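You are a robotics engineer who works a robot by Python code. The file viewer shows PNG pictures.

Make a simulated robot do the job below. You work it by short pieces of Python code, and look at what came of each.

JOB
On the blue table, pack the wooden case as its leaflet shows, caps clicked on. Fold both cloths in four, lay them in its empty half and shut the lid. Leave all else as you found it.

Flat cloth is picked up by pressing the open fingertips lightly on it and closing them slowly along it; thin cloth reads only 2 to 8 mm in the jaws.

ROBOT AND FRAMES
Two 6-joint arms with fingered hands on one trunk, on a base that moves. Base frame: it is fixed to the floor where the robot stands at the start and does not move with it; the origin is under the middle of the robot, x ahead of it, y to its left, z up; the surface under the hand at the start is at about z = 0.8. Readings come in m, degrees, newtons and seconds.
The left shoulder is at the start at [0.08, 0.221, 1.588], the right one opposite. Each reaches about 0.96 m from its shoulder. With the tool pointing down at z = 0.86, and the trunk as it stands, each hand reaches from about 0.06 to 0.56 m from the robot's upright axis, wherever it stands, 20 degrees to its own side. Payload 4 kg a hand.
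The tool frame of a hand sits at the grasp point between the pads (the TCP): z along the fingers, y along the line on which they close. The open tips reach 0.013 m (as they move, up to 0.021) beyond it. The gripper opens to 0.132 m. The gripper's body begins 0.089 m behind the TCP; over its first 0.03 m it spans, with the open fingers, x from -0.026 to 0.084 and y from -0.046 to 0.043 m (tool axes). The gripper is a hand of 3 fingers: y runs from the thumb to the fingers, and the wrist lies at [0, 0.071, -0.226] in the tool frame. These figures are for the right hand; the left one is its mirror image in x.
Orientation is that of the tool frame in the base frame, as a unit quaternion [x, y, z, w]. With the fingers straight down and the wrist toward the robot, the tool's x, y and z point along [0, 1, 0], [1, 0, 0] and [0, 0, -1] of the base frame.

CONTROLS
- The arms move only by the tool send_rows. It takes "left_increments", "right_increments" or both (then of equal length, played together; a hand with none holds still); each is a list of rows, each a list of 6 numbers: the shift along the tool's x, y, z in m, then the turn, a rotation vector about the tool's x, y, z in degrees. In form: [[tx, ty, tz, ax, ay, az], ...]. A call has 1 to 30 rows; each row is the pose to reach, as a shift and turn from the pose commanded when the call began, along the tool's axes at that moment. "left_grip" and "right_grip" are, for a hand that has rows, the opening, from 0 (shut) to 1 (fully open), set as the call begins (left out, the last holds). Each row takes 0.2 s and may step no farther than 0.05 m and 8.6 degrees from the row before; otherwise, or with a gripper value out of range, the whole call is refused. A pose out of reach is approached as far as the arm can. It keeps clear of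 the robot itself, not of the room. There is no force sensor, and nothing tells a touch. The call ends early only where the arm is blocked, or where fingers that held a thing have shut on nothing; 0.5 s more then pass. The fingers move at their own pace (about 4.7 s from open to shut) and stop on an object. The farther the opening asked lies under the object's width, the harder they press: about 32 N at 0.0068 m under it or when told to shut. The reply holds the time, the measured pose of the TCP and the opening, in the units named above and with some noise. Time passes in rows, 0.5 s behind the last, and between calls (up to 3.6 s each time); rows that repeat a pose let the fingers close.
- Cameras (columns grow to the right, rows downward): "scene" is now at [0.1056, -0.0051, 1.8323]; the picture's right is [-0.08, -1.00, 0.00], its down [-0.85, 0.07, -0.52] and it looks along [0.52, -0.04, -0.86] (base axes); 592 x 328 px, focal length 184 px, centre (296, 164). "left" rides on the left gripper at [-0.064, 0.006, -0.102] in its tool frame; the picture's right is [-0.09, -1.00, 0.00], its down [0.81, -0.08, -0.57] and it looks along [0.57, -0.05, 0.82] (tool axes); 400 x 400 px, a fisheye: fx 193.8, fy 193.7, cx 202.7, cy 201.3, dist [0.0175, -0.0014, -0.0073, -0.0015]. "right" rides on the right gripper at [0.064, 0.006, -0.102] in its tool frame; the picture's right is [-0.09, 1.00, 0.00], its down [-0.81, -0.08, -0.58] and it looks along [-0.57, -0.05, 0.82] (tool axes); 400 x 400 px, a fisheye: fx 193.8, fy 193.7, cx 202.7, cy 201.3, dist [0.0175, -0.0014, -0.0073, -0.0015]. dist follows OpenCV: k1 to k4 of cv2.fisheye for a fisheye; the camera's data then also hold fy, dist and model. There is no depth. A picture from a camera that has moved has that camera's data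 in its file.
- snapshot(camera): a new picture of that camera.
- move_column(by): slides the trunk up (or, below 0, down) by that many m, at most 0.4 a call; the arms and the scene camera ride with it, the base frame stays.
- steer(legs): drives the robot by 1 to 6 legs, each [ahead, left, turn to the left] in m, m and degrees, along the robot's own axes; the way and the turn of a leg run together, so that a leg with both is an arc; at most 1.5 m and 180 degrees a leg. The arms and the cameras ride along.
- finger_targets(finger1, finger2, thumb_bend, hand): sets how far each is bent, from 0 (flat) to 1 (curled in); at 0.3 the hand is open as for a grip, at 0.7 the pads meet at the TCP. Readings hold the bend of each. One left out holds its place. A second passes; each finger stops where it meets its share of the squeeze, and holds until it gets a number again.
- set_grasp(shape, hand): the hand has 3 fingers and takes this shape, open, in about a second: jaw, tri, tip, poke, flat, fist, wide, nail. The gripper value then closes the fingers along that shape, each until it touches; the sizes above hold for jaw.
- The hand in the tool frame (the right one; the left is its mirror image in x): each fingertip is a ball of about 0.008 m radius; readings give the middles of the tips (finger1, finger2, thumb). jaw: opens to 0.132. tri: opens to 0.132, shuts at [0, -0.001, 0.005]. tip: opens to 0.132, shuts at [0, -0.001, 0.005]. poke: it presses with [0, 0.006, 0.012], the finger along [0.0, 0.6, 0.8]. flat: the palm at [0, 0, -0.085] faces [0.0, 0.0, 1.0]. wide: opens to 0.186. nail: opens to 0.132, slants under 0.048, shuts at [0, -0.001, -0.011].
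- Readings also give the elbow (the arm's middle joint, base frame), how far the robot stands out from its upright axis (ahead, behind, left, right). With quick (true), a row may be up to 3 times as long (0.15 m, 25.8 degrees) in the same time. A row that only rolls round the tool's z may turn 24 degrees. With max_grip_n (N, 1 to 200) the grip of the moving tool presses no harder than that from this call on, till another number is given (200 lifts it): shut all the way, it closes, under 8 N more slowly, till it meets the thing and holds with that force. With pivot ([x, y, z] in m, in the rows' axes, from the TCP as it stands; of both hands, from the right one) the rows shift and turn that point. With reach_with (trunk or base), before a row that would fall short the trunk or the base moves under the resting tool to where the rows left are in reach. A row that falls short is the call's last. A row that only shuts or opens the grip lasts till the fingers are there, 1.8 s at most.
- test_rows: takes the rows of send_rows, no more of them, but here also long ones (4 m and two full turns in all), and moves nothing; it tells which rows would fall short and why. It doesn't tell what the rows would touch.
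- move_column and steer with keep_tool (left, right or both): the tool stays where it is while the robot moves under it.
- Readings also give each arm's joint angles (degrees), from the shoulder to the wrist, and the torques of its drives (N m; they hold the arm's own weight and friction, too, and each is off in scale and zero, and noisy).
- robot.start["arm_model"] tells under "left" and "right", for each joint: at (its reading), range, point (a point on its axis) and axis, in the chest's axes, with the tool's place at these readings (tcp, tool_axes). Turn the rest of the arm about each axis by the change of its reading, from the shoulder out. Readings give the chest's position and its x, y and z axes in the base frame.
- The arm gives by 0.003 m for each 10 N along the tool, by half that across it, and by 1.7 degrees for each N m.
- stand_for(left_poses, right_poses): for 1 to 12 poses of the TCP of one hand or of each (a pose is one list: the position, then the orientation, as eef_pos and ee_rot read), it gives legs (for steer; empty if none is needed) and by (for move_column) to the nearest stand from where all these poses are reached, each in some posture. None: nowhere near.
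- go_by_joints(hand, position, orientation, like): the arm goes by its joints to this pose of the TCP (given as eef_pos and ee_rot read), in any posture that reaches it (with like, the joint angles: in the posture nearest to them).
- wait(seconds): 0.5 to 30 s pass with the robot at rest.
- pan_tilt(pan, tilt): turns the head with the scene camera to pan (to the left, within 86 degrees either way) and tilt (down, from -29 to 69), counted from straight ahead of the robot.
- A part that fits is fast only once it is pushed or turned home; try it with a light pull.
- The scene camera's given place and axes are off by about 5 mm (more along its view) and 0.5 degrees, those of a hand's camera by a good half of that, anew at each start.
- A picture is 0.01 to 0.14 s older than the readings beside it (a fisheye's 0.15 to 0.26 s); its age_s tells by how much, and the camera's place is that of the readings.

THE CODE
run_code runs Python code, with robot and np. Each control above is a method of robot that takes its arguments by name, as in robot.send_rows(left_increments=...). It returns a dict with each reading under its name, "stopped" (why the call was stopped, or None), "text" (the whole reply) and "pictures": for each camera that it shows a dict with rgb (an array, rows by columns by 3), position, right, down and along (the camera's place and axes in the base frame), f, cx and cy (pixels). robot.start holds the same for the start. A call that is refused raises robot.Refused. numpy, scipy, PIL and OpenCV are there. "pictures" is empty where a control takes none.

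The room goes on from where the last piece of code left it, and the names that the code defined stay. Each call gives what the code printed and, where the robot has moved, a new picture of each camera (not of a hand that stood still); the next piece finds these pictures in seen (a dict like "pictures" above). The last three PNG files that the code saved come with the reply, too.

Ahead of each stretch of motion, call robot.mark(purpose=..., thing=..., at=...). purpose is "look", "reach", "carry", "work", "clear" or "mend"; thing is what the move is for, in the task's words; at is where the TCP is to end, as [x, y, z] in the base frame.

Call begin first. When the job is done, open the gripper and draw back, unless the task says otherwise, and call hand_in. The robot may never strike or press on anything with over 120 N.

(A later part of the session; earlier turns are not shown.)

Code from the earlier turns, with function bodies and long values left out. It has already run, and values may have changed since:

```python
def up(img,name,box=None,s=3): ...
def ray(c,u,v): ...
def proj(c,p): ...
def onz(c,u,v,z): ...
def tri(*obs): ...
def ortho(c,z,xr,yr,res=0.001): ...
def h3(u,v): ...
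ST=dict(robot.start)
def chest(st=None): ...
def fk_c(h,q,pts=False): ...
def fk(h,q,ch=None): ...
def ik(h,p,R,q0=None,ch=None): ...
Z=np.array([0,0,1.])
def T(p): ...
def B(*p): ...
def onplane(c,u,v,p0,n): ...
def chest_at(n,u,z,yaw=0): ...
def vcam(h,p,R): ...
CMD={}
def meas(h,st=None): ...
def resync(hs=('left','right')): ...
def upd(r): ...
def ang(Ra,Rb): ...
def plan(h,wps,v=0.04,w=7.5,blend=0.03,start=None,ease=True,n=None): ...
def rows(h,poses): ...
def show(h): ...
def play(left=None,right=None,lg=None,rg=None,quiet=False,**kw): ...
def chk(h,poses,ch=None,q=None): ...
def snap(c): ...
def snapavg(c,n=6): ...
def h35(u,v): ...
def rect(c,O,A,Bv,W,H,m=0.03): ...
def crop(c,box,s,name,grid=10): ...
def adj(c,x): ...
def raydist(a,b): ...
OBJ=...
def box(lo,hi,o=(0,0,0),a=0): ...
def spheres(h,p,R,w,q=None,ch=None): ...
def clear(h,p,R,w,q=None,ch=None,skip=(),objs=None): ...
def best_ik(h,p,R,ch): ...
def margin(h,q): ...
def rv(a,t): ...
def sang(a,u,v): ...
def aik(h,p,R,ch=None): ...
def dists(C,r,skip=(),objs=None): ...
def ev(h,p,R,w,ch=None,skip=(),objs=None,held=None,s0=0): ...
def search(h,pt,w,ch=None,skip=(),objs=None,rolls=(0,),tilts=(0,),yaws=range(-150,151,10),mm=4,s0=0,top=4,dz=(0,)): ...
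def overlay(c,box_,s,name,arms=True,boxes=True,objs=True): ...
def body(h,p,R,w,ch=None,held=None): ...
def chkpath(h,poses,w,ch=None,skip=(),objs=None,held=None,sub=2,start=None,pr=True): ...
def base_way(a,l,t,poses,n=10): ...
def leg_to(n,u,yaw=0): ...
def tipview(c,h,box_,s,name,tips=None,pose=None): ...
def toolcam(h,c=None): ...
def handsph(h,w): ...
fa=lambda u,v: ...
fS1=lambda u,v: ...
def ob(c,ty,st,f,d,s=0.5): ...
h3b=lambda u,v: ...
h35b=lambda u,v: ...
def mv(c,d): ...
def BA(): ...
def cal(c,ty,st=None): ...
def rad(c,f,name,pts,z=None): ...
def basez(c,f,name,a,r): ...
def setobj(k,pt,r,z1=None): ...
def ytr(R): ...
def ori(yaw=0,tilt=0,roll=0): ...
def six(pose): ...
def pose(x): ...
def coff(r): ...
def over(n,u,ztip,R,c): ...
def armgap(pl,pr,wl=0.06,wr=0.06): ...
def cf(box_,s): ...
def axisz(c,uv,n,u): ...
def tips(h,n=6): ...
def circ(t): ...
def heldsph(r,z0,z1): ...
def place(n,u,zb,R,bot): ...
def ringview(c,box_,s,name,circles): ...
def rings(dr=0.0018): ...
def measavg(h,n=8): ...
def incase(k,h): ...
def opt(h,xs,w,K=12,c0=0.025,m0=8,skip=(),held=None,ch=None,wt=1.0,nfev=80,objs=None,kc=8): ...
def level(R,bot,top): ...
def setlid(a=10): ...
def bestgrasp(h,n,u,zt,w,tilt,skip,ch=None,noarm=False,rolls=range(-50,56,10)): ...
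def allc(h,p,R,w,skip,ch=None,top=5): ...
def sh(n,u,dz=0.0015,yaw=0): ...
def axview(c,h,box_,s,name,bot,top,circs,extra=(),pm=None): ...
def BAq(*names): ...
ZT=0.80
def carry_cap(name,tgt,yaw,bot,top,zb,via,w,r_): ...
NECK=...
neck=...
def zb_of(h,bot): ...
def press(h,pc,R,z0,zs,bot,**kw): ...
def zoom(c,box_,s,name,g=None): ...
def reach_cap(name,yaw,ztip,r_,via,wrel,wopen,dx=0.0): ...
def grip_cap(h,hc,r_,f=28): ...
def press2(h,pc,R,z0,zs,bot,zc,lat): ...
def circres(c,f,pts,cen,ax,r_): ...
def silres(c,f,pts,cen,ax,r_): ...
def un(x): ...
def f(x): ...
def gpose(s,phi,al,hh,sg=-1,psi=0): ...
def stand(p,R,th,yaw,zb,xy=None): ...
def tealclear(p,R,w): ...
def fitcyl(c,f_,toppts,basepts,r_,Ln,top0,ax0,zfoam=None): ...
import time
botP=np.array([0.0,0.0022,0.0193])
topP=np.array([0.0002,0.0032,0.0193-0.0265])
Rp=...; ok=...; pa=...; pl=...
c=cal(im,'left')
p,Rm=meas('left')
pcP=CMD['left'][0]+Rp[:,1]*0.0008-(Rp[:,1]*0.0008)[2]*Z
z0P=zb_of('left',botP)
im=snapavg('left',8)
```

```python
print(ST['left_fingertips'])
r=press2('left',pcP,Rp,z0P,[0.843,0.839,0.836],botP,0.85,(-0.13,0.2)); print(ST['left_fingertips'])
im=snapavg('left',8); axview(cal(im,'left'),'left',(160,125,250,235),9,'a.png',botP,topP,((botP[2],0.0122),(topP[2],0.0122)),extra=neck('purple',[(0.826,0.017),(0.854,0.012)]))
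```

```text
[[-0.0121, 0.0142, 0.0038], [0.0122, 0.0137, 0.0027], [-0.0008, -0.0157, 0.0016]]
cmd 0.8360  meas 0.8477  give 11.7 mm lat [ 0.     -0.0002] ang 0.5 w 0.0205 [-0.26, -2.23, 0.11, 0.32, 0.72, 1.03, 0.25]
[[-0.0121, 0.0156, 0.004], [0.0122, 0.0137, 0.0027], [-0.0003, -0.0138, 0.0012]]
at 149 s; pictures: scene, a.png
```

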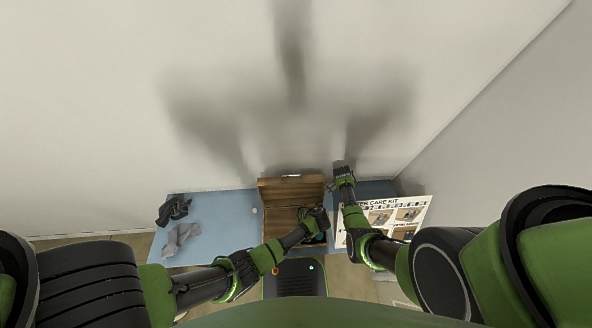

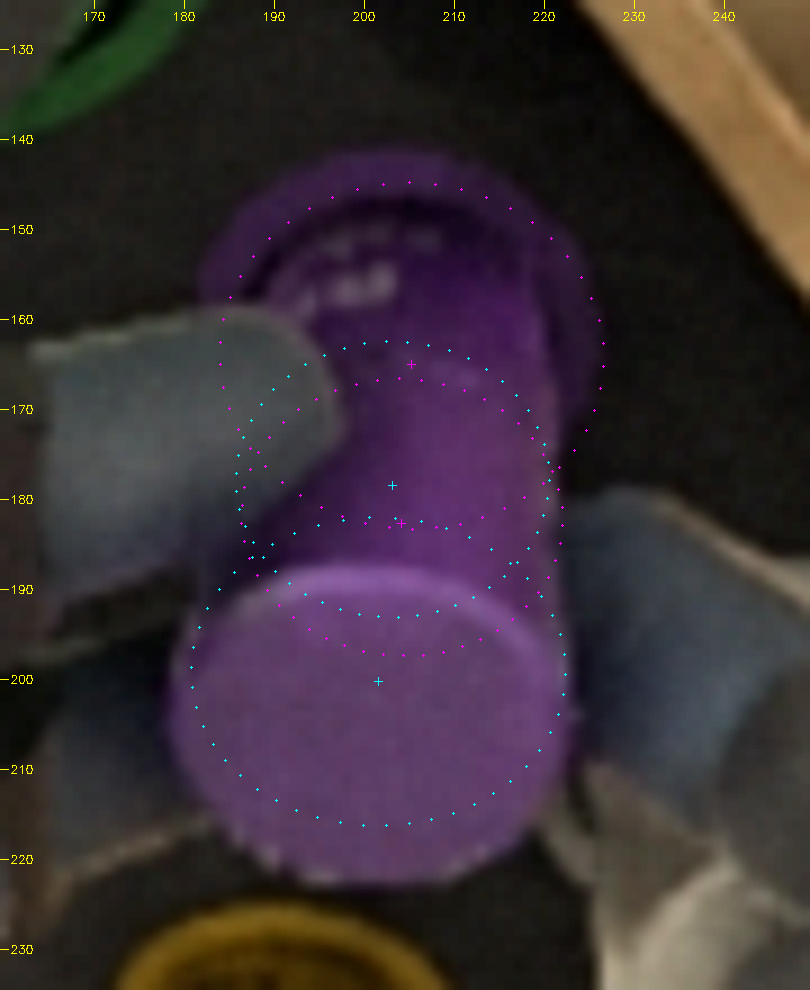

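```python
imA=im
r=press2('left',pcP,Rp,z0P,[0.833,0.833,0.842,0.850,0.855,0.856],botP,0.85,(-0.13,0.2)); print(ST['left_fingertips'])
im=snapavg('left',8); axview(cal(im,'left'),'left',(160,125,250,235),9,'a.png',botP,topP,((botP[2],0.0122),(topP[2],0.0122)),extra=neck('purple',[(0.826,0.017),(0.854,0.012)]))
```

```text
cmd 0.8560  meas 0.8562  give 0.2 mm lat [ 0.0001 -0.0007] ang 0.2 w 0.0201 [0.62, 8.28, 0.33, 9.05, -1.18, -0.25, -0.03]
[[-0.0121, 0.0156, 0.004], [0.0124, 0.0147, 0.004], [-0.0003, -0.0138, 0.0012]]
at 151 s; pictures: scene, left, a.png
```

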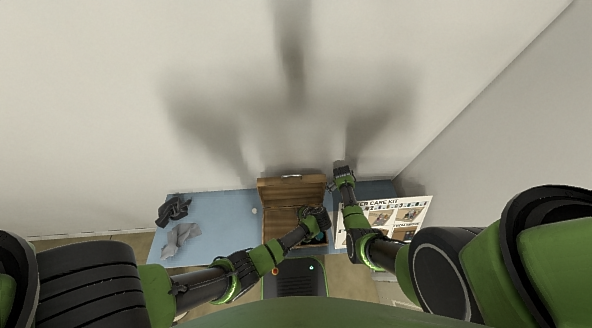

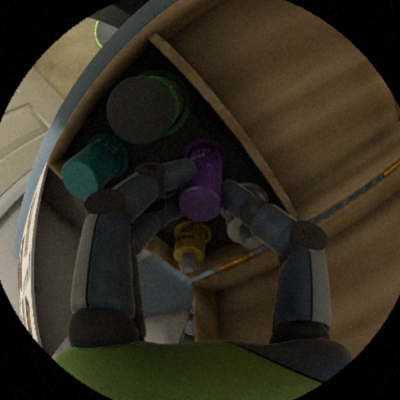

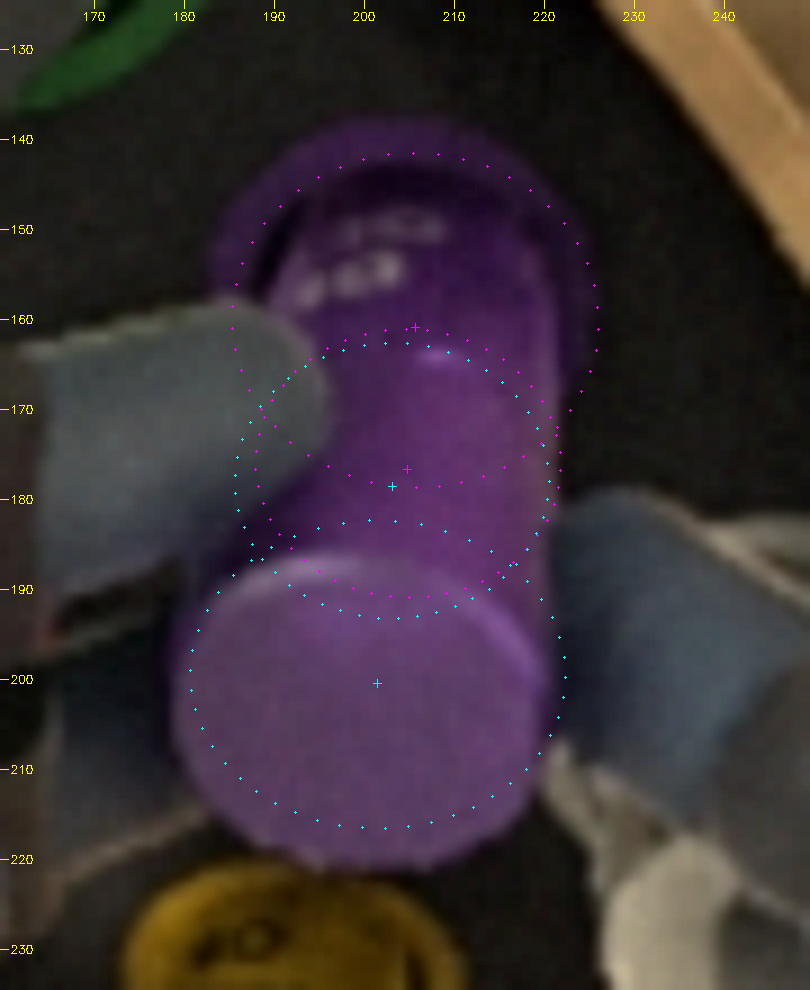

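```python
robot.mark(purpose='clear',thing='purple cap',at=[float(x) for x in pcP+Z*(0.8495-z0P)])
r=press2('left',pcP,Rp,z0P,[0.851,0.8495],botP,0.85,(-0.13,0.2))
OBJ['purple'][4]=0.881
print(allc('left',*CMD['left'],0.044,('purple',)))
r=play(left=[CMD['left']]*2,lg=0.044/0.132)
imR=snapavg('right',8); c=cal(imR,'right')
ringview(c,(160,130,230,200),13,'a.png',[(B(0.6595,0.0105,z),np.eye(3),0.0105,(0,255,255)) for z in (0.80,0.826)])
```

```text
cmd 0.8495  meas 0.8498  give 0.3 mm lat [0.0002 0.0002] ang 0.1 w 0.0201 [-0.13, 7.9, 0.43, 7.88, -1.09, -0.25, 0.05]
([('green', 7, 6), ('div', 14, 14), ('white', 15, 15), ('red', 2, 18), ('teal', 2, 25)], array([-58.,   6.,   0.,  69., -37., -86., -71.]))
left T [0.466  0.1881 0.8686] err [ 0.0004  0.0006 -0.    ] ang 0.3 w 0.0439 q [-58.7, 6.1, 0.0, 69.5, -37.1, -86.5, -70.4]
at 154 s; pictures: scene, left, a.png
```

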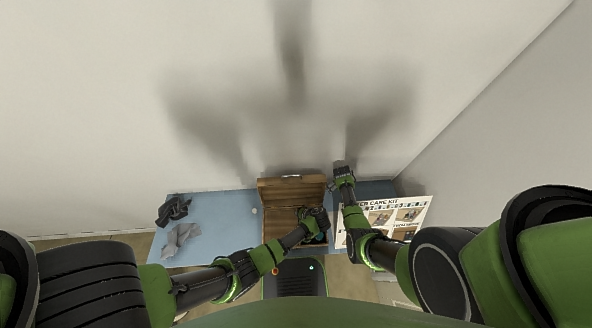

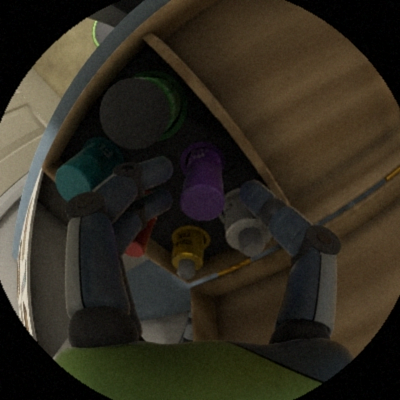

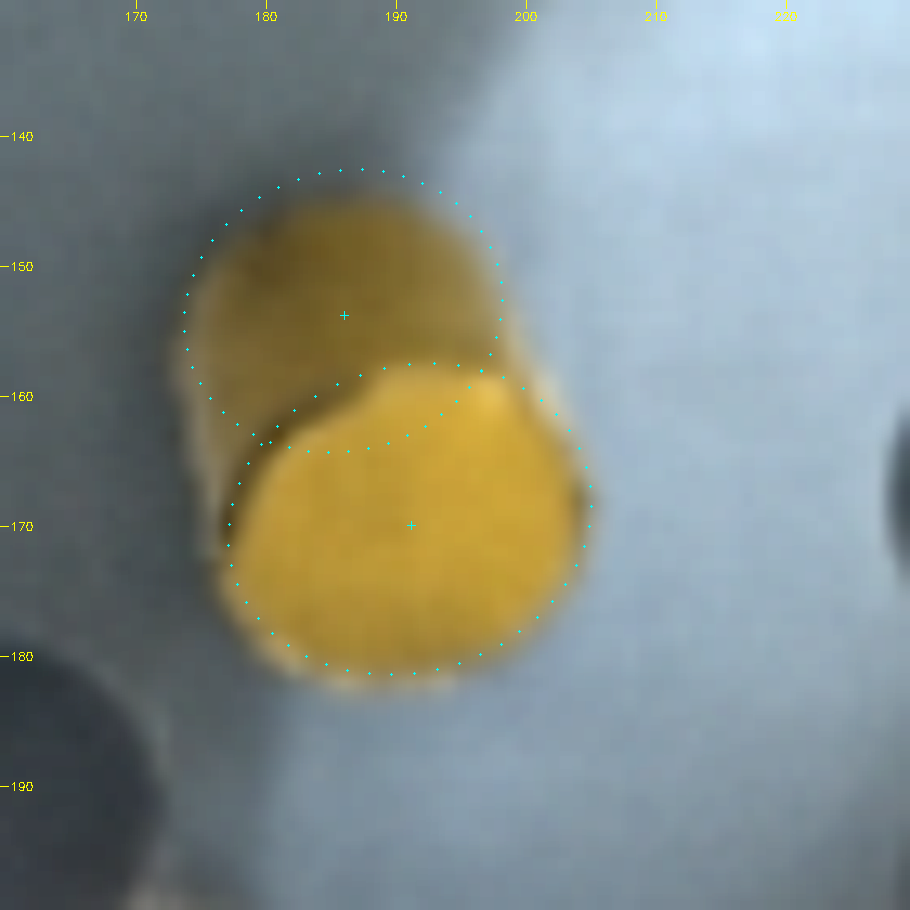

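```python
cb=T(onz(c,(185.5,155.0),0.80)); print(cb)
for z in (0.823,0.8245,0.826): print(z,T(onz(c,(190.7,170.3),z)))
OBJ['yellowcap']=[cb[0],cb[1],0.0105,0.798,0.825]
for y,t,ro in [(125,11.5,-8),(125,8,-8),(120,8,-6),(115,6,-6),(110,6,-8),(110,0,-8),(100,0,-10)]:
    Rr=ori(y,t,ro); pg=over(cb[0],cb[1],0.8148,Rr,coff(0.0105)); print(y,t,ro,allc('right',pg,Rr,0.036,('yellowcap','table'),top=3),ev('right',pg,Rr,0.036,skip=('yellowcap','table'))[0])
for y in (-160,-150,-135,-120,-105):
    Rl=ori(y); pg=over(0.565,0.4606,0.811,Rl,coff(0.013)); pw=over(*NECK['white'],0.868,Rl,coff(0.013))
    print(y,ev('left',pg,Rl,0.044,skip=('whitecap','table')),ev('left',pg+Z*0.07,Rl,0.044,skip=('whitecap','table')),ev('left',pw,Rl,0.044,skip=('white',)),ev('left',pw+Z*0.04,Rl,0.025,skip=('white',)))
```

```text
Traceback (most recent call last):
  File "code105", line 1, in <module>
    cb=T(onz(c,(185.5,155.0),0.80)); print(cb)
         ~~~^^^^^^^^^^^^^^^^^^^^^^
TypeError: onz() missing 1 required positional argument: 'z'
at 154 s; pictures: none, as the robot has not moved
```

```python
cb=T(onz(c,185.5,155.0,0.80)); print(cb)
for z in (0.823,0.8245,0.826): print(z,T(onz(c,190.7,170.3,z)))
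OBJ['yellowcap']=[cb[0],cb[1],0.0105,0.798,0.825]
for y,t,ro in [(125,11.5,-8),(125,8,-8),(120,8,-6),(115,6,-6),(110,6,-8),(110,0,-8),(100,0,-10)]:
    Rr=ori(y,t,ro); pg=over(cb[0],cb[1],0.8148,Rr,coff(0.0105)); print(y,t,ro,allc('right',pg,Rr,0.036,('yellowcap','table'),top=3)[0],ev('right',pg,Rr,0.036,skip=('yellowcap','table'))[0])
for y in (-160,-150,-135,-120,-105):
    Rl=ori(y); pg=over(0.565,0.4606,0.811,Rl,coff(0.013)); pw=over(*NECK['white'],0.868,Rl,coff(0.013))
    print(y,ev('left',pg,Rl,0.044,skip=('whitecap','table')),ev('left',pg+Z*0.07,Rl,0.044,skip=('whitecap','table')),ev('left',pw,Rl,0.044,skip=('white',)),ev('left',pw+Z*0.04,Rl,0.025,skip=('white',)))
```

```text
[0.6608 0.0106 0.8   ]
0.823 [0.6615 0.0117 0.823 ]
0.8245 [0.6607 0.011  0.8245]
0.826 [0.66   0.0103 0.826 ]
125 11.5 -8 [('wall', 21, 8), ('leaf', 43, 11), ('lidr', 39, 13)] 50.5
125 8 -8 [('lidr', 39, 2), ('lidt', 39, 2), ('leaf', 43, 6)] 52.4
120 8 -6 [('lidr', 39, -5), ('lidt', 39, -5), ('lidp', 39, 4)] 50.6
115 6 -6 [('lidr', 39, -15), ('lidt', 39, -15), ('lidp', 39, -2)] 50.6
110 6 -8 [('lidr', 39, -16), ('lidt', 39, -16), ('lidp', 39, 1)] 51.5
110 0 -8 [('lidr', 39, -34), ('lidt', 39, -27), ('leaf', 43, 2)] 51.4
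100 0 -10 [('lidr', 39, -38), ('lidt', 39, -27), ('lidp', 38, -4)] 50.2
-160 (43.2, 0.0189, 'cleft', 3) (33.8, 0.0327, 'lidl', 35) (47.6, 0.0028, 'purple', 8) (41.9, 0.0295, 'purple', 7)
-150 (57.4, 0.0134, 'cleft', 3) (47.3, 0.0316, 'lidl', 35) (41.4, 0.0042, 'purple', 8) (35.7, 0.0289, 'purple', 7)
-135 (62.8, 0.007, 'cleft', 3) (53.1, 0.0283, 'lidl', 0) (32.8, 0.0103, 'purple', 8) (26.8, 0.0295, 'purple', 7)
-120 (52.5, 0.0034, 'cleft', 3) (42.9, 0.0207, 'lidl', 1) (25.3, 0.0089, 'yellow', 1) (18.7, 0.0316, 'purple', 7)
-105 (43.1, 0.001, 'lidl', 4) (33.1, 0.0111, 'lidl', 2) (19.2, 0.0078, 'yellow', 1) (11.9, 0.0352, 'purple', 7)
at 154 s; pictures: none, as the robot has not moved
```

```python
Ryc=ori(125,11.5,-8); pyc=over(0.6607,0.0108,0.8150,Ryc,coff(0.0105))
pR0=CMD['right'][0]
plr=plan('right',[(pyc+Z*0.022,Ryc),(pyc+Z*0.002,Ryc)],v=0.012,blend=0.008)+[(pyc,Ryc)]
print(chkpath('right',plr,0.036,skip=('table',)))
p0,R0_=CMD['left']; Rl=ori(-150); pgW=over(*OBJ['whitecap'][:2],0.8108,Rl,coff(0.013))-B(0.0005,0.0005,0); tg=T(pgW)
pl=plan('left',[(B(*T(p0)[:2],0.915),R0_),(B(0.50,0.33,0.912),ori(-142)),(B(0.53,0.45,0.90),Rl),(B(tg[0],tg[1],0.872),Rl),(pgW+Z*0.002,Rl)],blend=0.02)+[(pgW,Rl)]
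m,cm=chkpath('left',pl,0.044,skip=('table',)); g=min(armgap(x,CMD['right'],0.044,0.036) for x in pl); print(m,cm,g)
if m>3 and cm>0.004 and g>0.015:
    robot.mark(purpose='reach',thing='yellow cap and white cap',at=[float(x) for x in pyc])
    play(left=pl,right=[CMD['right']]*(len(pl)-len(plr))+plr)
    im=snapavg('left',6); c=cal(im,'left'); n_,u_=OBJ['whitecap'][:2]
    ringview(c,(150,140,260,230),8,'a.png',[(B(n_,u_,z),np.eye(3),0.013,(0,255,255)) for z in (0.80,0.820)])
    imR=snapavg('right',8); c=cal(imR,'right')
    ringview(c,(150,140,260,230),8,'b.png',[(B(0.6607,0.0108,z),np.eye(3),0.0105,(0,255,255)) for z in (0.80,0.8245)])
```

```text
right 6 rows: m57/10wall m57/8wall m54/8yello m52/8yello m51/8yello m50/8yello
(50.6, 0.008)
left 13 rows: m25/10purpl m23/12purpl m24/21purpl m28/35 m33/62 m38/35 m45/24lidl m50/30 m49/36 m50/23cleft m52/11white m56/9white m57/9white
23.3 0.0097 0.036
left T [0.5669 0.4609 0.8164] err [0.0012 0.0003 0.0009] ang 0.2 w 0.0442 q [-11.8, -5.9, 0.0, 73.0, -39.6, -41.8, -114.3]
right T [0.6611 0.0077 0.8206] err [-0.0005 -0.0005  0.0014] ang 0.1 w 0.035 q [5.0, 11.5, 0.0, 54.7, -25.3, -44.9, -111.4]
at 158 s; pictures: scene, right, left, a.png, b.png
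```

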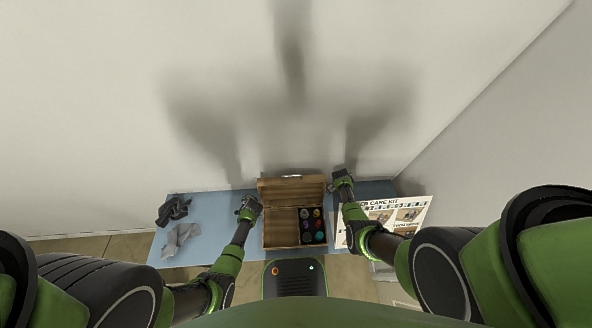

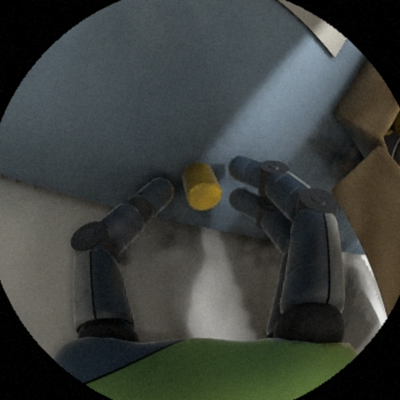

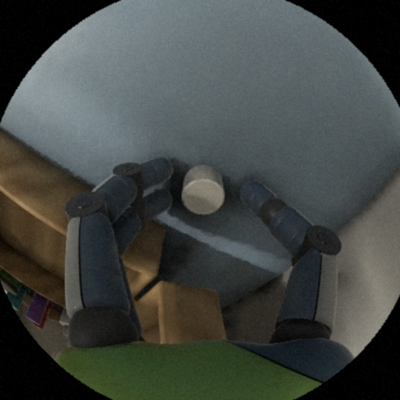

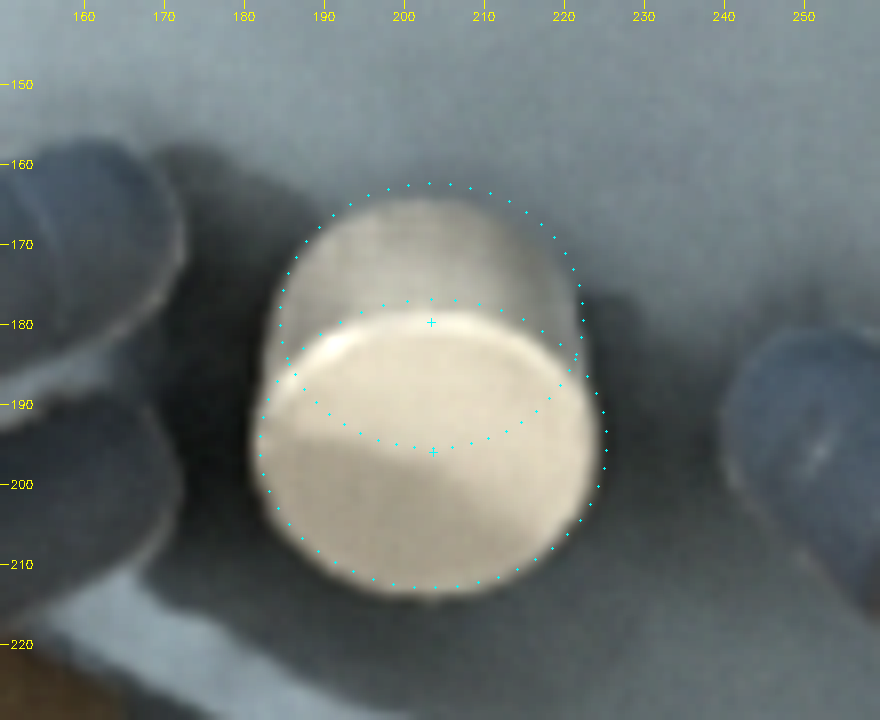

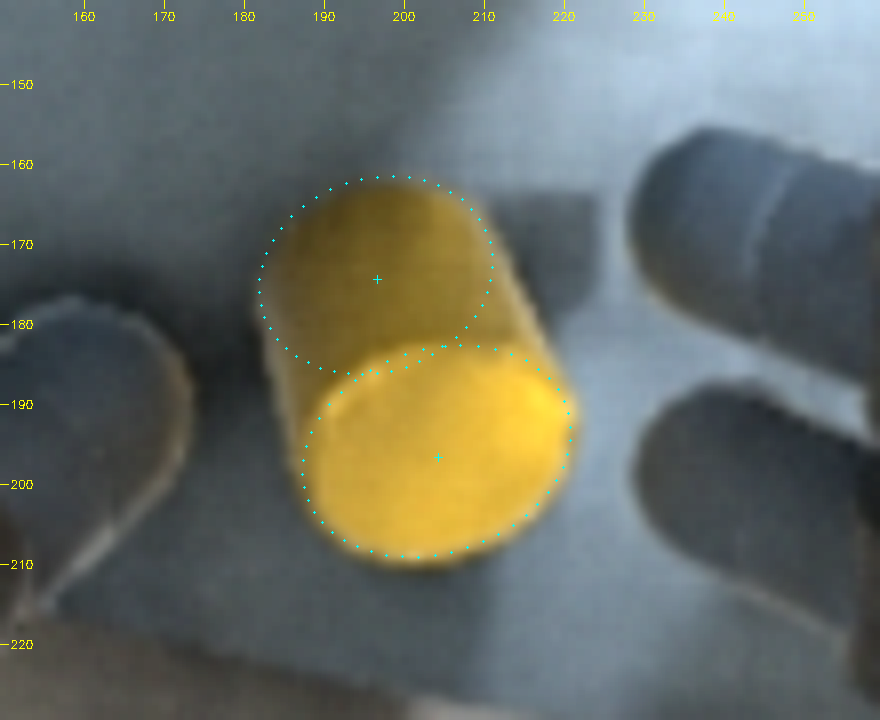

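```python
r=play(left=[CMD['left']],right=[CMD['right']],lg=0.0,rg=0.0,max_grip_n=28)
tp=np.array(ST['left_fingertips']); cc=circ(tp)[0]; botW=np.array([cc[0],cc[1],T(meas('left')[0])[2]-ZT]); topW=botW-[0,0,0.020]; print(tp,circ(tp),botW)
imW=snapavg('left',6); axview(cal(imW,'left'),'left',(160,140,250,230),10,'a.png',botW,topW,((botW[2],0.013),(topW[2],0.013)))
p,Rm=meas('right'); botY=Rm.T@(B(0.6607,0.0108,0.80)-p); topY=Rm.T@(B(0.6607,0.0108,0.8247)-p); print(ST['right_fingertips'],botY,topY)
def capview(h,bot,top,r_,name,extra=(),box_=(160,140,250,230),s=10,n=8):
    im=snapavg(h,n); c=cal(im,h); p,Rm=meas(h); a=Rm@(top-bot); a/=np.linalg.norm(a); e1=np.cross(a,[1,0,0]); e1/=np.linalg.norm(e1); Rc=np.stack([e1,np.cross(a,e1),a],1)
    ringview(c,box_,s,name,list(extra)+[(p+Rm@x,Rc,r_,(0,255,255)) for x in (bot,top)]); return c
cY=capview('right',botY,topY,0.0107,'b.png')
```

```text
left T [0.5669 0.4606 0.8163] err [0.0011 0.0001 0.0008] ang 0.2 w 0.0185 q [-11.8, -5.9, 0.0, 73.1, -39.6, -41.8, -114.3]
right T [0.6609 0.0078 0.8195] err [-0.0007 -0.0005  0.0003] ang 0.1 w 0.0129 q [5.0, 11.5, 0.0, 54.4, -25.3, -44.7, -111.4]
[[-0.012   0.017   0.0056]
 [ 0.0114  0.0159  0.005 ]
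 [-0.0001 -0.0174  0.0032]] (array([-0.001 ,  0.0015]), np.float64(0.010968138139114104)) [-0.001   0.0015  0.0163]
[[0.0126, 0.0088, 0.0028], [-0.0127, 0.0174, 0.005], [-0.0006, -0.0124, 0.003]] [ 0.0012 -0.0013  0.0197] [-0.0022  0.0036 -0.0043]
at 160 s; pictures: scene, right, left, a.png, b.png
```

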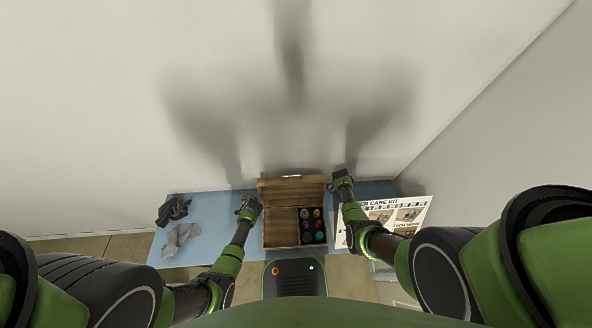

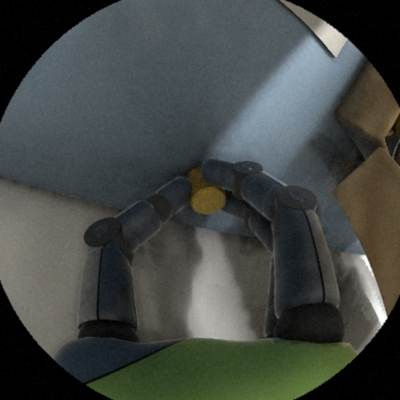

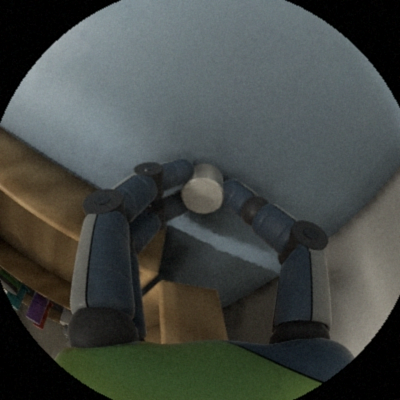

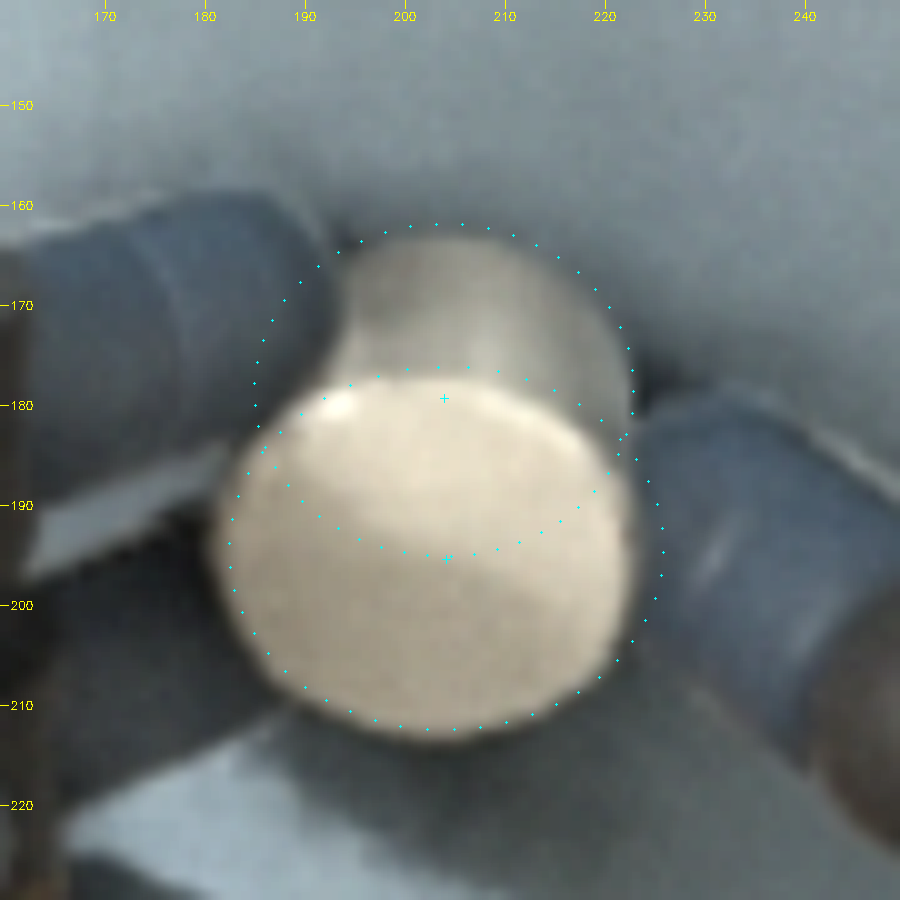

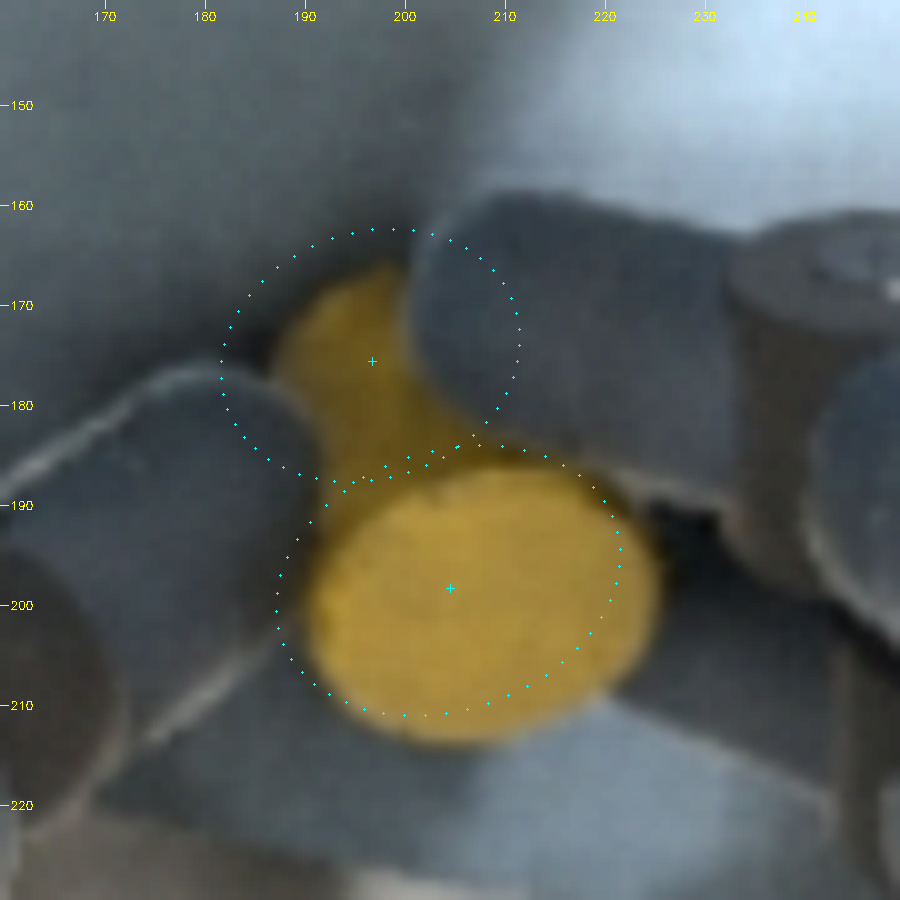

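```python
botY=botY+[-0.0024,0.0028,0]; topY=topY+[-0.0019,0.0021,0]
cY=capview('right',botY,topY,0.0107,'b.png')
OBJ.pop('yellowcap',None)
hsY=np.array([(*(botY+topY)/2,0.013)])
for y in (90,95,100,105,110,115,125):
    Rr=level(ori(y,11.5,-8),botY,topY); o=[]
    for zb in (0.884,0.853):
        pa=place(*NECK['yellow'],zb,Rr,botY); o.append(ev('right',pa,Rr,0.014,skip=('yellow',)))
    o.append(ev('right',pa,Rr,0.038,skip=('yellow',)))
    print(y,o)
print(six(CMD['right']))
```

```text
90 [(25.7, 0.0087, 'leaf', 28), (30.2, 0.0167, 'cright', 14), (30.2, 0.0104, 'cright', 14)]
95 [(28.4, 0.0107, 'leaf', 28), (32.9, 0.0166, 'cright', 14), (32.9, 0.0104, 'cright', 14)]
100 [(31.2, 0.0107, 'leaf', 35), (35.7, 0.0166, 'cright', 14), (35.7, 0.0104, 'cright', 14)]
105 [(34.0, 0.0103, 'leaf', 35), (38.5, 0.0126, 'leaf', 34), (38.5, 0.0104, 'cright', 14)]
110 [(36.9, 0.0059, 'leaf', 34), (41.3, 0.0071, 'leaf', 34), (41.3, 0.0071, 'leaf', 34)]
115 [(39.7, -0.0001, 'leaf', 34), (44.2, 0.0029, 'leaf', 34), (44.2, 0.0029, 'leaf', 34)]
125 [(45.2, -0.0097, 'leaf', 34), (49.8, 0.0023, 'leaf', 34), (49.8, 0.0023, 'leaf', 34)]
[  0.6617   0.0083   0.8192 125.      11.5     -8.    ]
at 160 s; pictures: b.png
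```

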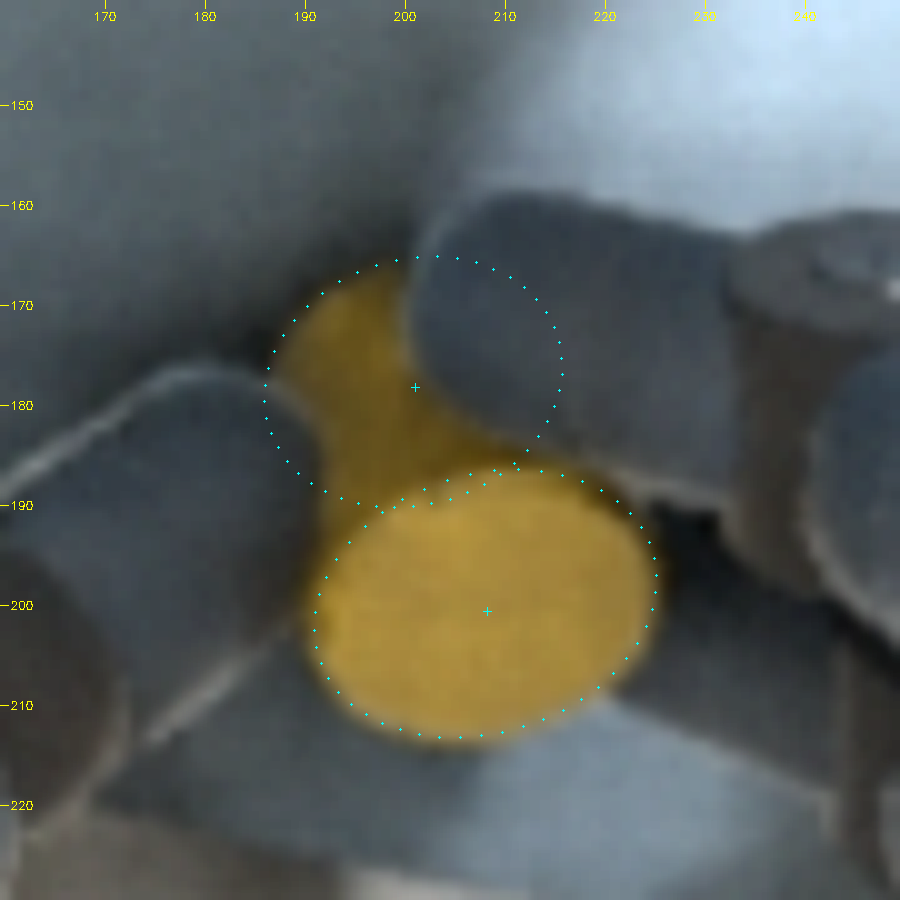

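```python
Ry=level(ori(98,11.5,-8),botY,topY); paY=place(*NECK['yellow'],0.884,Ry,botY)
xs0=six((CMD['right'][0]+Z*0.025,CMD['right'][1])); xe=six((paY+Z*0.004,Ry)); print(xs0,xe)
hsY=np.array([(*(botY*0.75+topY*0.25),0.012),(*(botY*0.25+topY*0.75),0.012)])
t0=time.time()
X=opt('right',[xs0,[0.61,0.015,0.865,115,-8,2],[0.55,0.03,0.885,105,-22,7],[0.525,0.085,0.905,100,-3,0],xe],0.014,K=11,held=hsY,nfev=60)
print(time.time()-t0); print(X.round(3))
plY=plan('right',[pose(x) for x in X],blend=0.012)+[(paY,Ry)]
print(chkpath('right',plY,0.014,held=hsY,sub=4)); print(min(armgap(CMD['left'],x,0.02,0.014) for x in plY))
```

```text
[  0.6617   0.0083   0.8442 125.      11.5     -8.    ] [ 0.5212  0.1145  0.9068 97.7883  9.9611 -6.8631]
9.183937549591064
[[  0.662   0.008   0.844 125.     11.5    -8.   ]
 [  0.633  -0.006   0.877 118.808   7.457  -8.325]
 [  0.611  -0.011   0.897 112.714  -0.587  -6.359]
 [  0.593  -0.013   0.902 108.18  -11.116  -3.912]
 [  0.578  -0.017   0.889 106.64  -22.64   -2.062]
 [  0.566  -0.02    0.871 106.901 -32.935  -0.241]
 [  0.554  -0.015   0.862 105.604 -40.545   3.005]
 [  0.544   0.001   0.873 102.735 -43.016   6.655]
 [  0.541   0.023   0.897 101.24  -38.824   8.205]
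 [  0.542   0.051   0.918 100.923 -30.529   7.855]
 [  0.543   0.079   0.932 100.753 -19.357   5.734]
 [  0.539   0.103   0.931  99.999  -5.863   1.231]
 [  0.521   0.114   0.907  97.788   9.961  -6.863]]
right 20 rows: m52/2table m59/16wall m54/24leaf m49/22leaf m44/20leaf m40/19leaf m35/19leaf m31/21leaf m24/20leaf m15/17leaf m10/17leaf m9/23lidr m9/23lidr m10/24lidr m12/27lidr m14/27yello m18/18yello m23/11yello m27/8yello m29/4yello
(9.4, 0.002)
0.107
at 160 s; pictures: none, as the robot has not moved
```

```python
robot.mark(purpose='carry',thing='yellow cap',at=[float(x) for x in paY])
plY=plY[:-1]+[(paY+Z*0.001,Ry),(paY,Ry)]
play(right=plY)
cY=capview('right',botY,topY,0.0107,'a.png',extra=neck('yellow',[(0.873,0.008),(0.857,0.015)]),box_=(155,120,250,225),s=9)
sc=snapavg('scene',6); overlay(cal(sc,'scene'),(240,140,450,280),5,'b.png',arms=False)
```

```text
right T [0.5203 0.1139 0.9036] err [-0.0009 -0.0005  0.0008] ang 0.4 w 0.0125 q [-18.9, -12.3, 0.0, 95.9, -30.7, -84.9, -72.8]
at 164 s; pictures: scene, right, a.png, b.png
```

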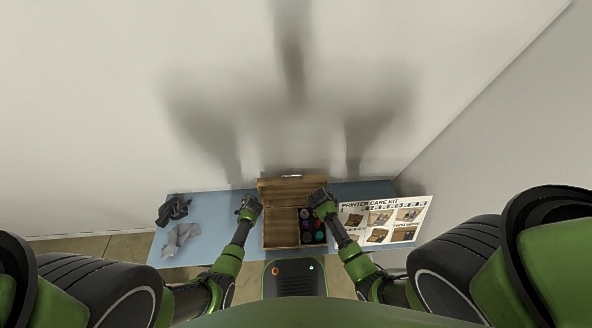

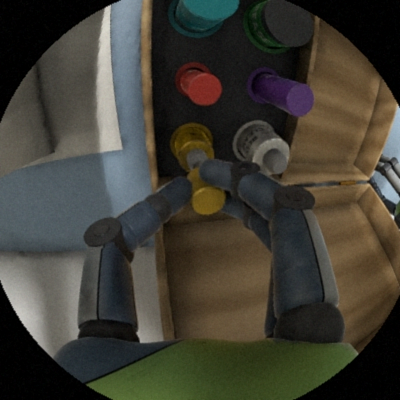

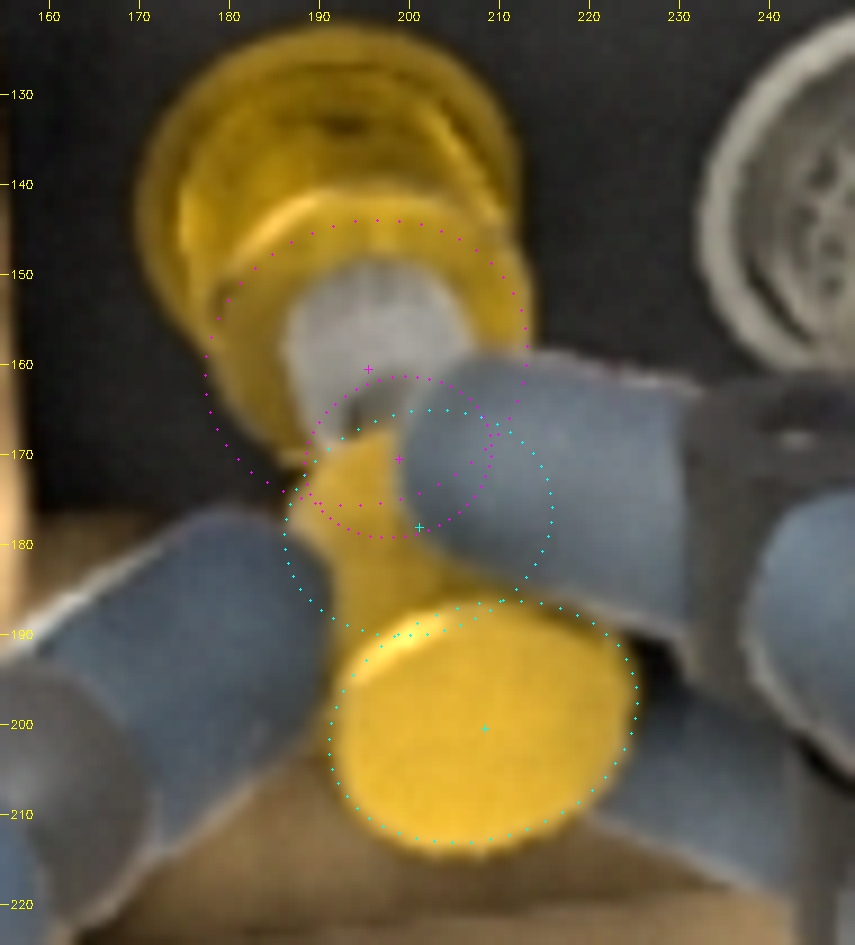

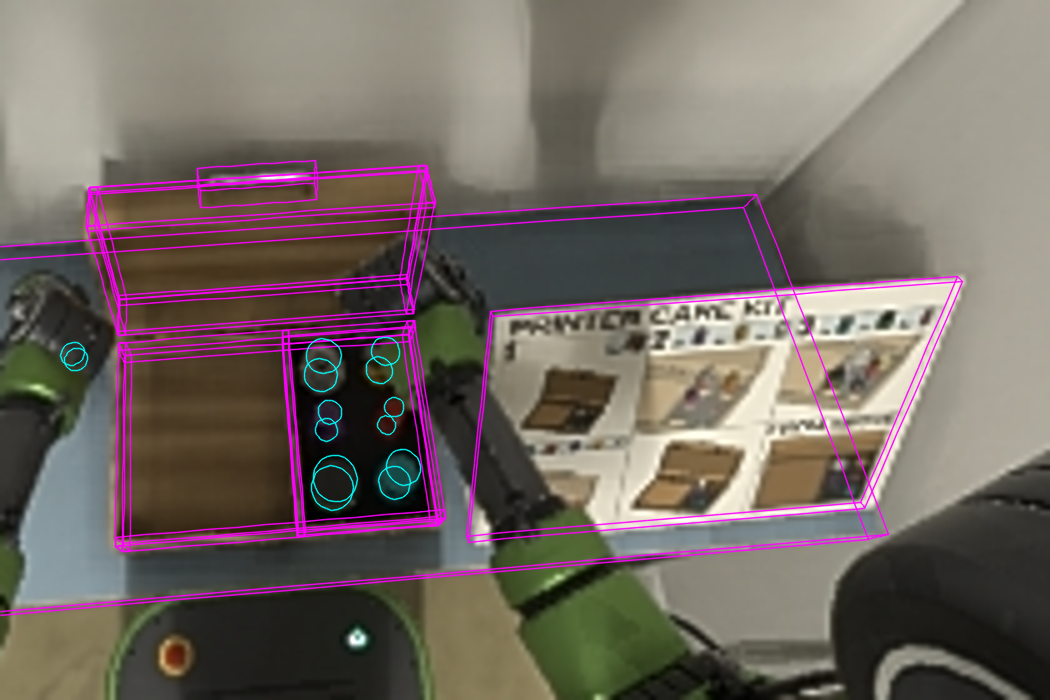

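```python
ringview(cY,(160,50,330,200),6,'a.png',rings()+neck('yellow',[(0.873,0.008),(0.855,0.008),(0.855,0.015)])+neck('white',[(0.876,0.0103),(0.861,0.0185)]))
```

```text
at 164 s; pictures: a.png
```

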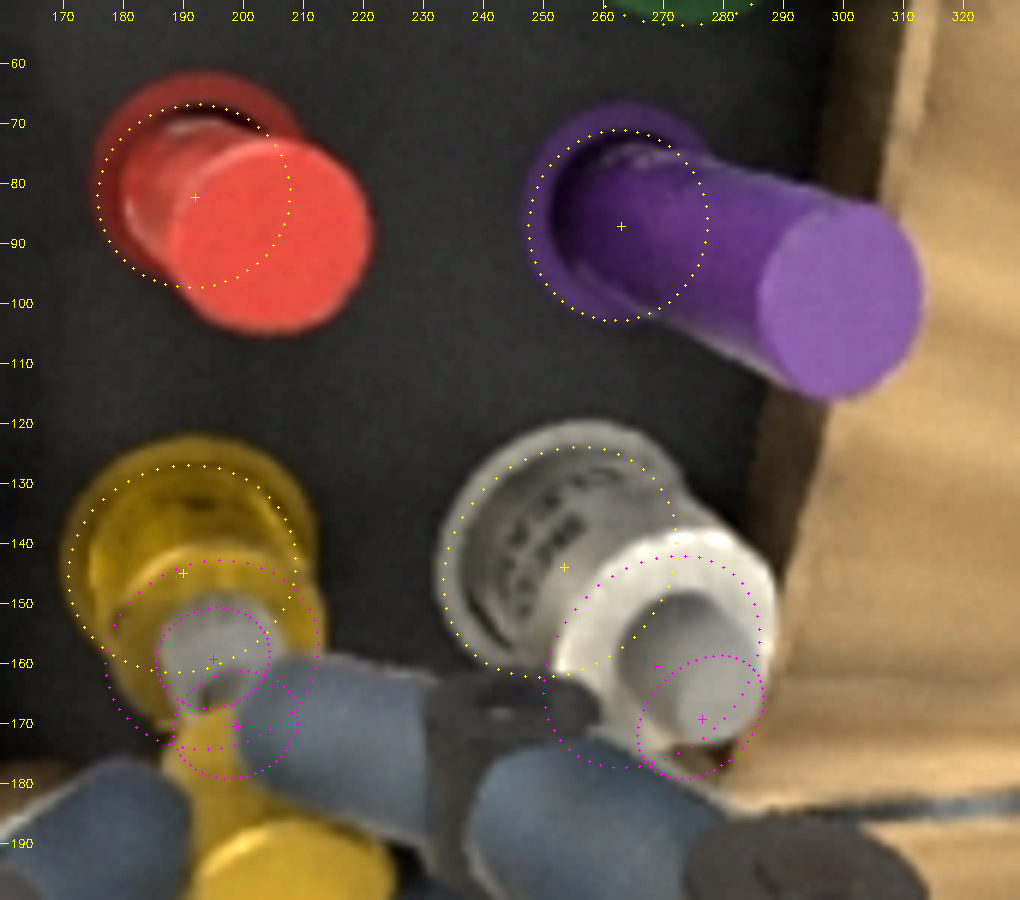

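```python
for k in ('yellow','white'): NECK[k]=(NECK[k][0]-0.002,NECK[k][1]+0.0008)
p,Rm=meas('right'); cur=T(p+Rm@botY); print(cur,NECK['yellow'])
pcY=CMD['right'][0]+B(NECK['yellow'][0]-cur[0],NECK['yellow'][1]-cur[1],0)*0.8; z0Y=cur[2]
robot.mark(purpose='work',thing='yellow cap',at=[float(x) for x in pcY+Z*(0.838-z0Y)])
r=press2('right',pcY,Ry,z0Y,[0.879,0.872,0.866,0.860,0.855,0.851],botY,0.853,(0,0)); print(ST['right_fingertips'])
cY=capview('right',botY,topY,0.0107,'a.png',extra=neck('yellow',[(0.856,0.015)]),box_=(155,125,250,230),s=9)
```

```text
[0.5232 0.1192 0.8848] (0.5221, 0.1205)
cmd 0.8510  meas 0.8565  give 5.5 mm lat [-0.0005  0.    ] ang 0.4 w 0.0135 [0.29, 2.09, 0.32, 3.92, 0.08, 0.19, 0.09]
[[0.0124, 0.008, 0.0029], [-0.0116, 0.0159, 0.0037], [-0.0006, -0.0124, 0.003]]
at 166 s; pictures: scene, right, a.png
```

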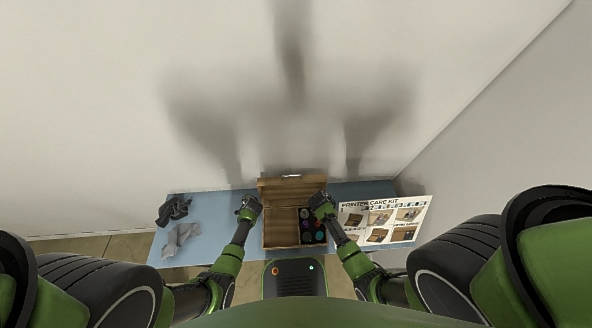

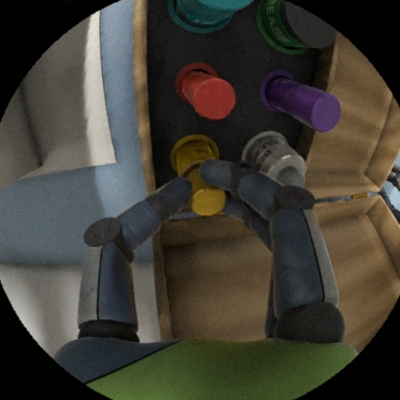

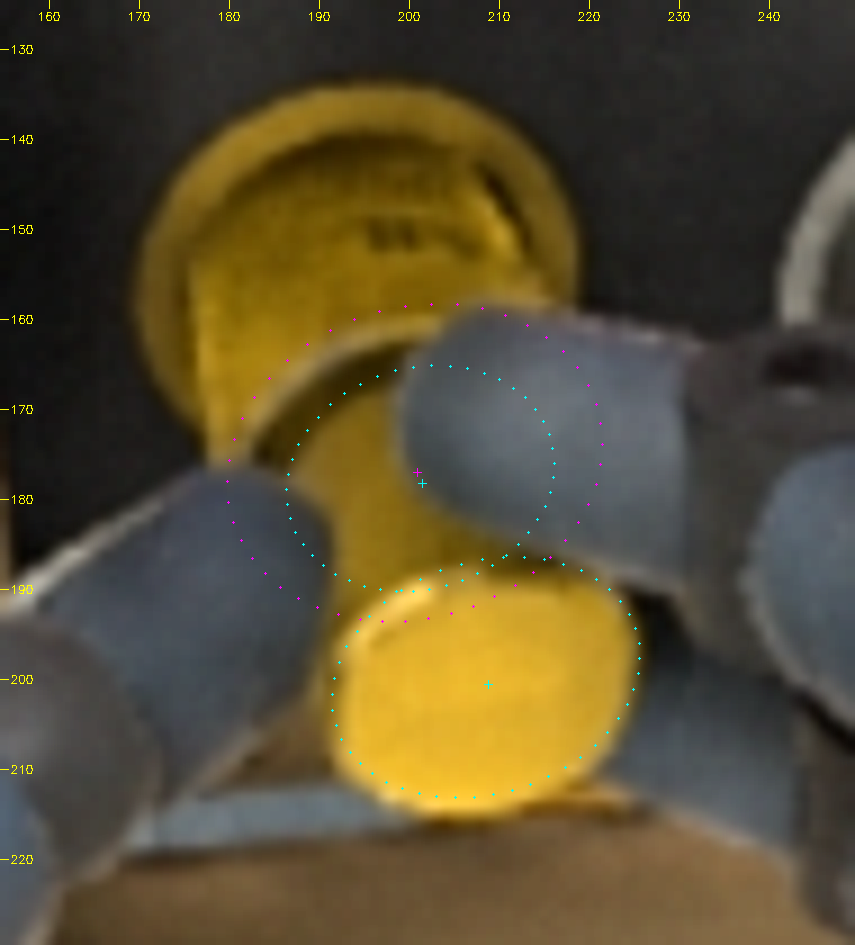

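```python
r=press2('right',pcY,Ry,z0Y,[0.847,0.843,0.840],botY,0.853,(0.05,0)); print(ST['right_fingertips'])
cY2=capview('right',botY,topY,0.0107,'a.png',extra=neck('yellow',[(0.856,0.015)]),box_=(155,125,250,230),s=9)
```

```text
cmd 0.8400  meas 0.8511  give 11.1 mm lat [-0.0007 -0.0012] ang 0.5 w 0.0158 [-0.45, 0.15, 0.27, -0.42, 1.03, 0.98, 0.26]
[[0.0124, 0.008, 0.0029], [-0.0122, 0.0195, 0.0051], [-0.0004, -0.0086, 0.0001]]
at 167 s; pictures: scene, right, a.png
```

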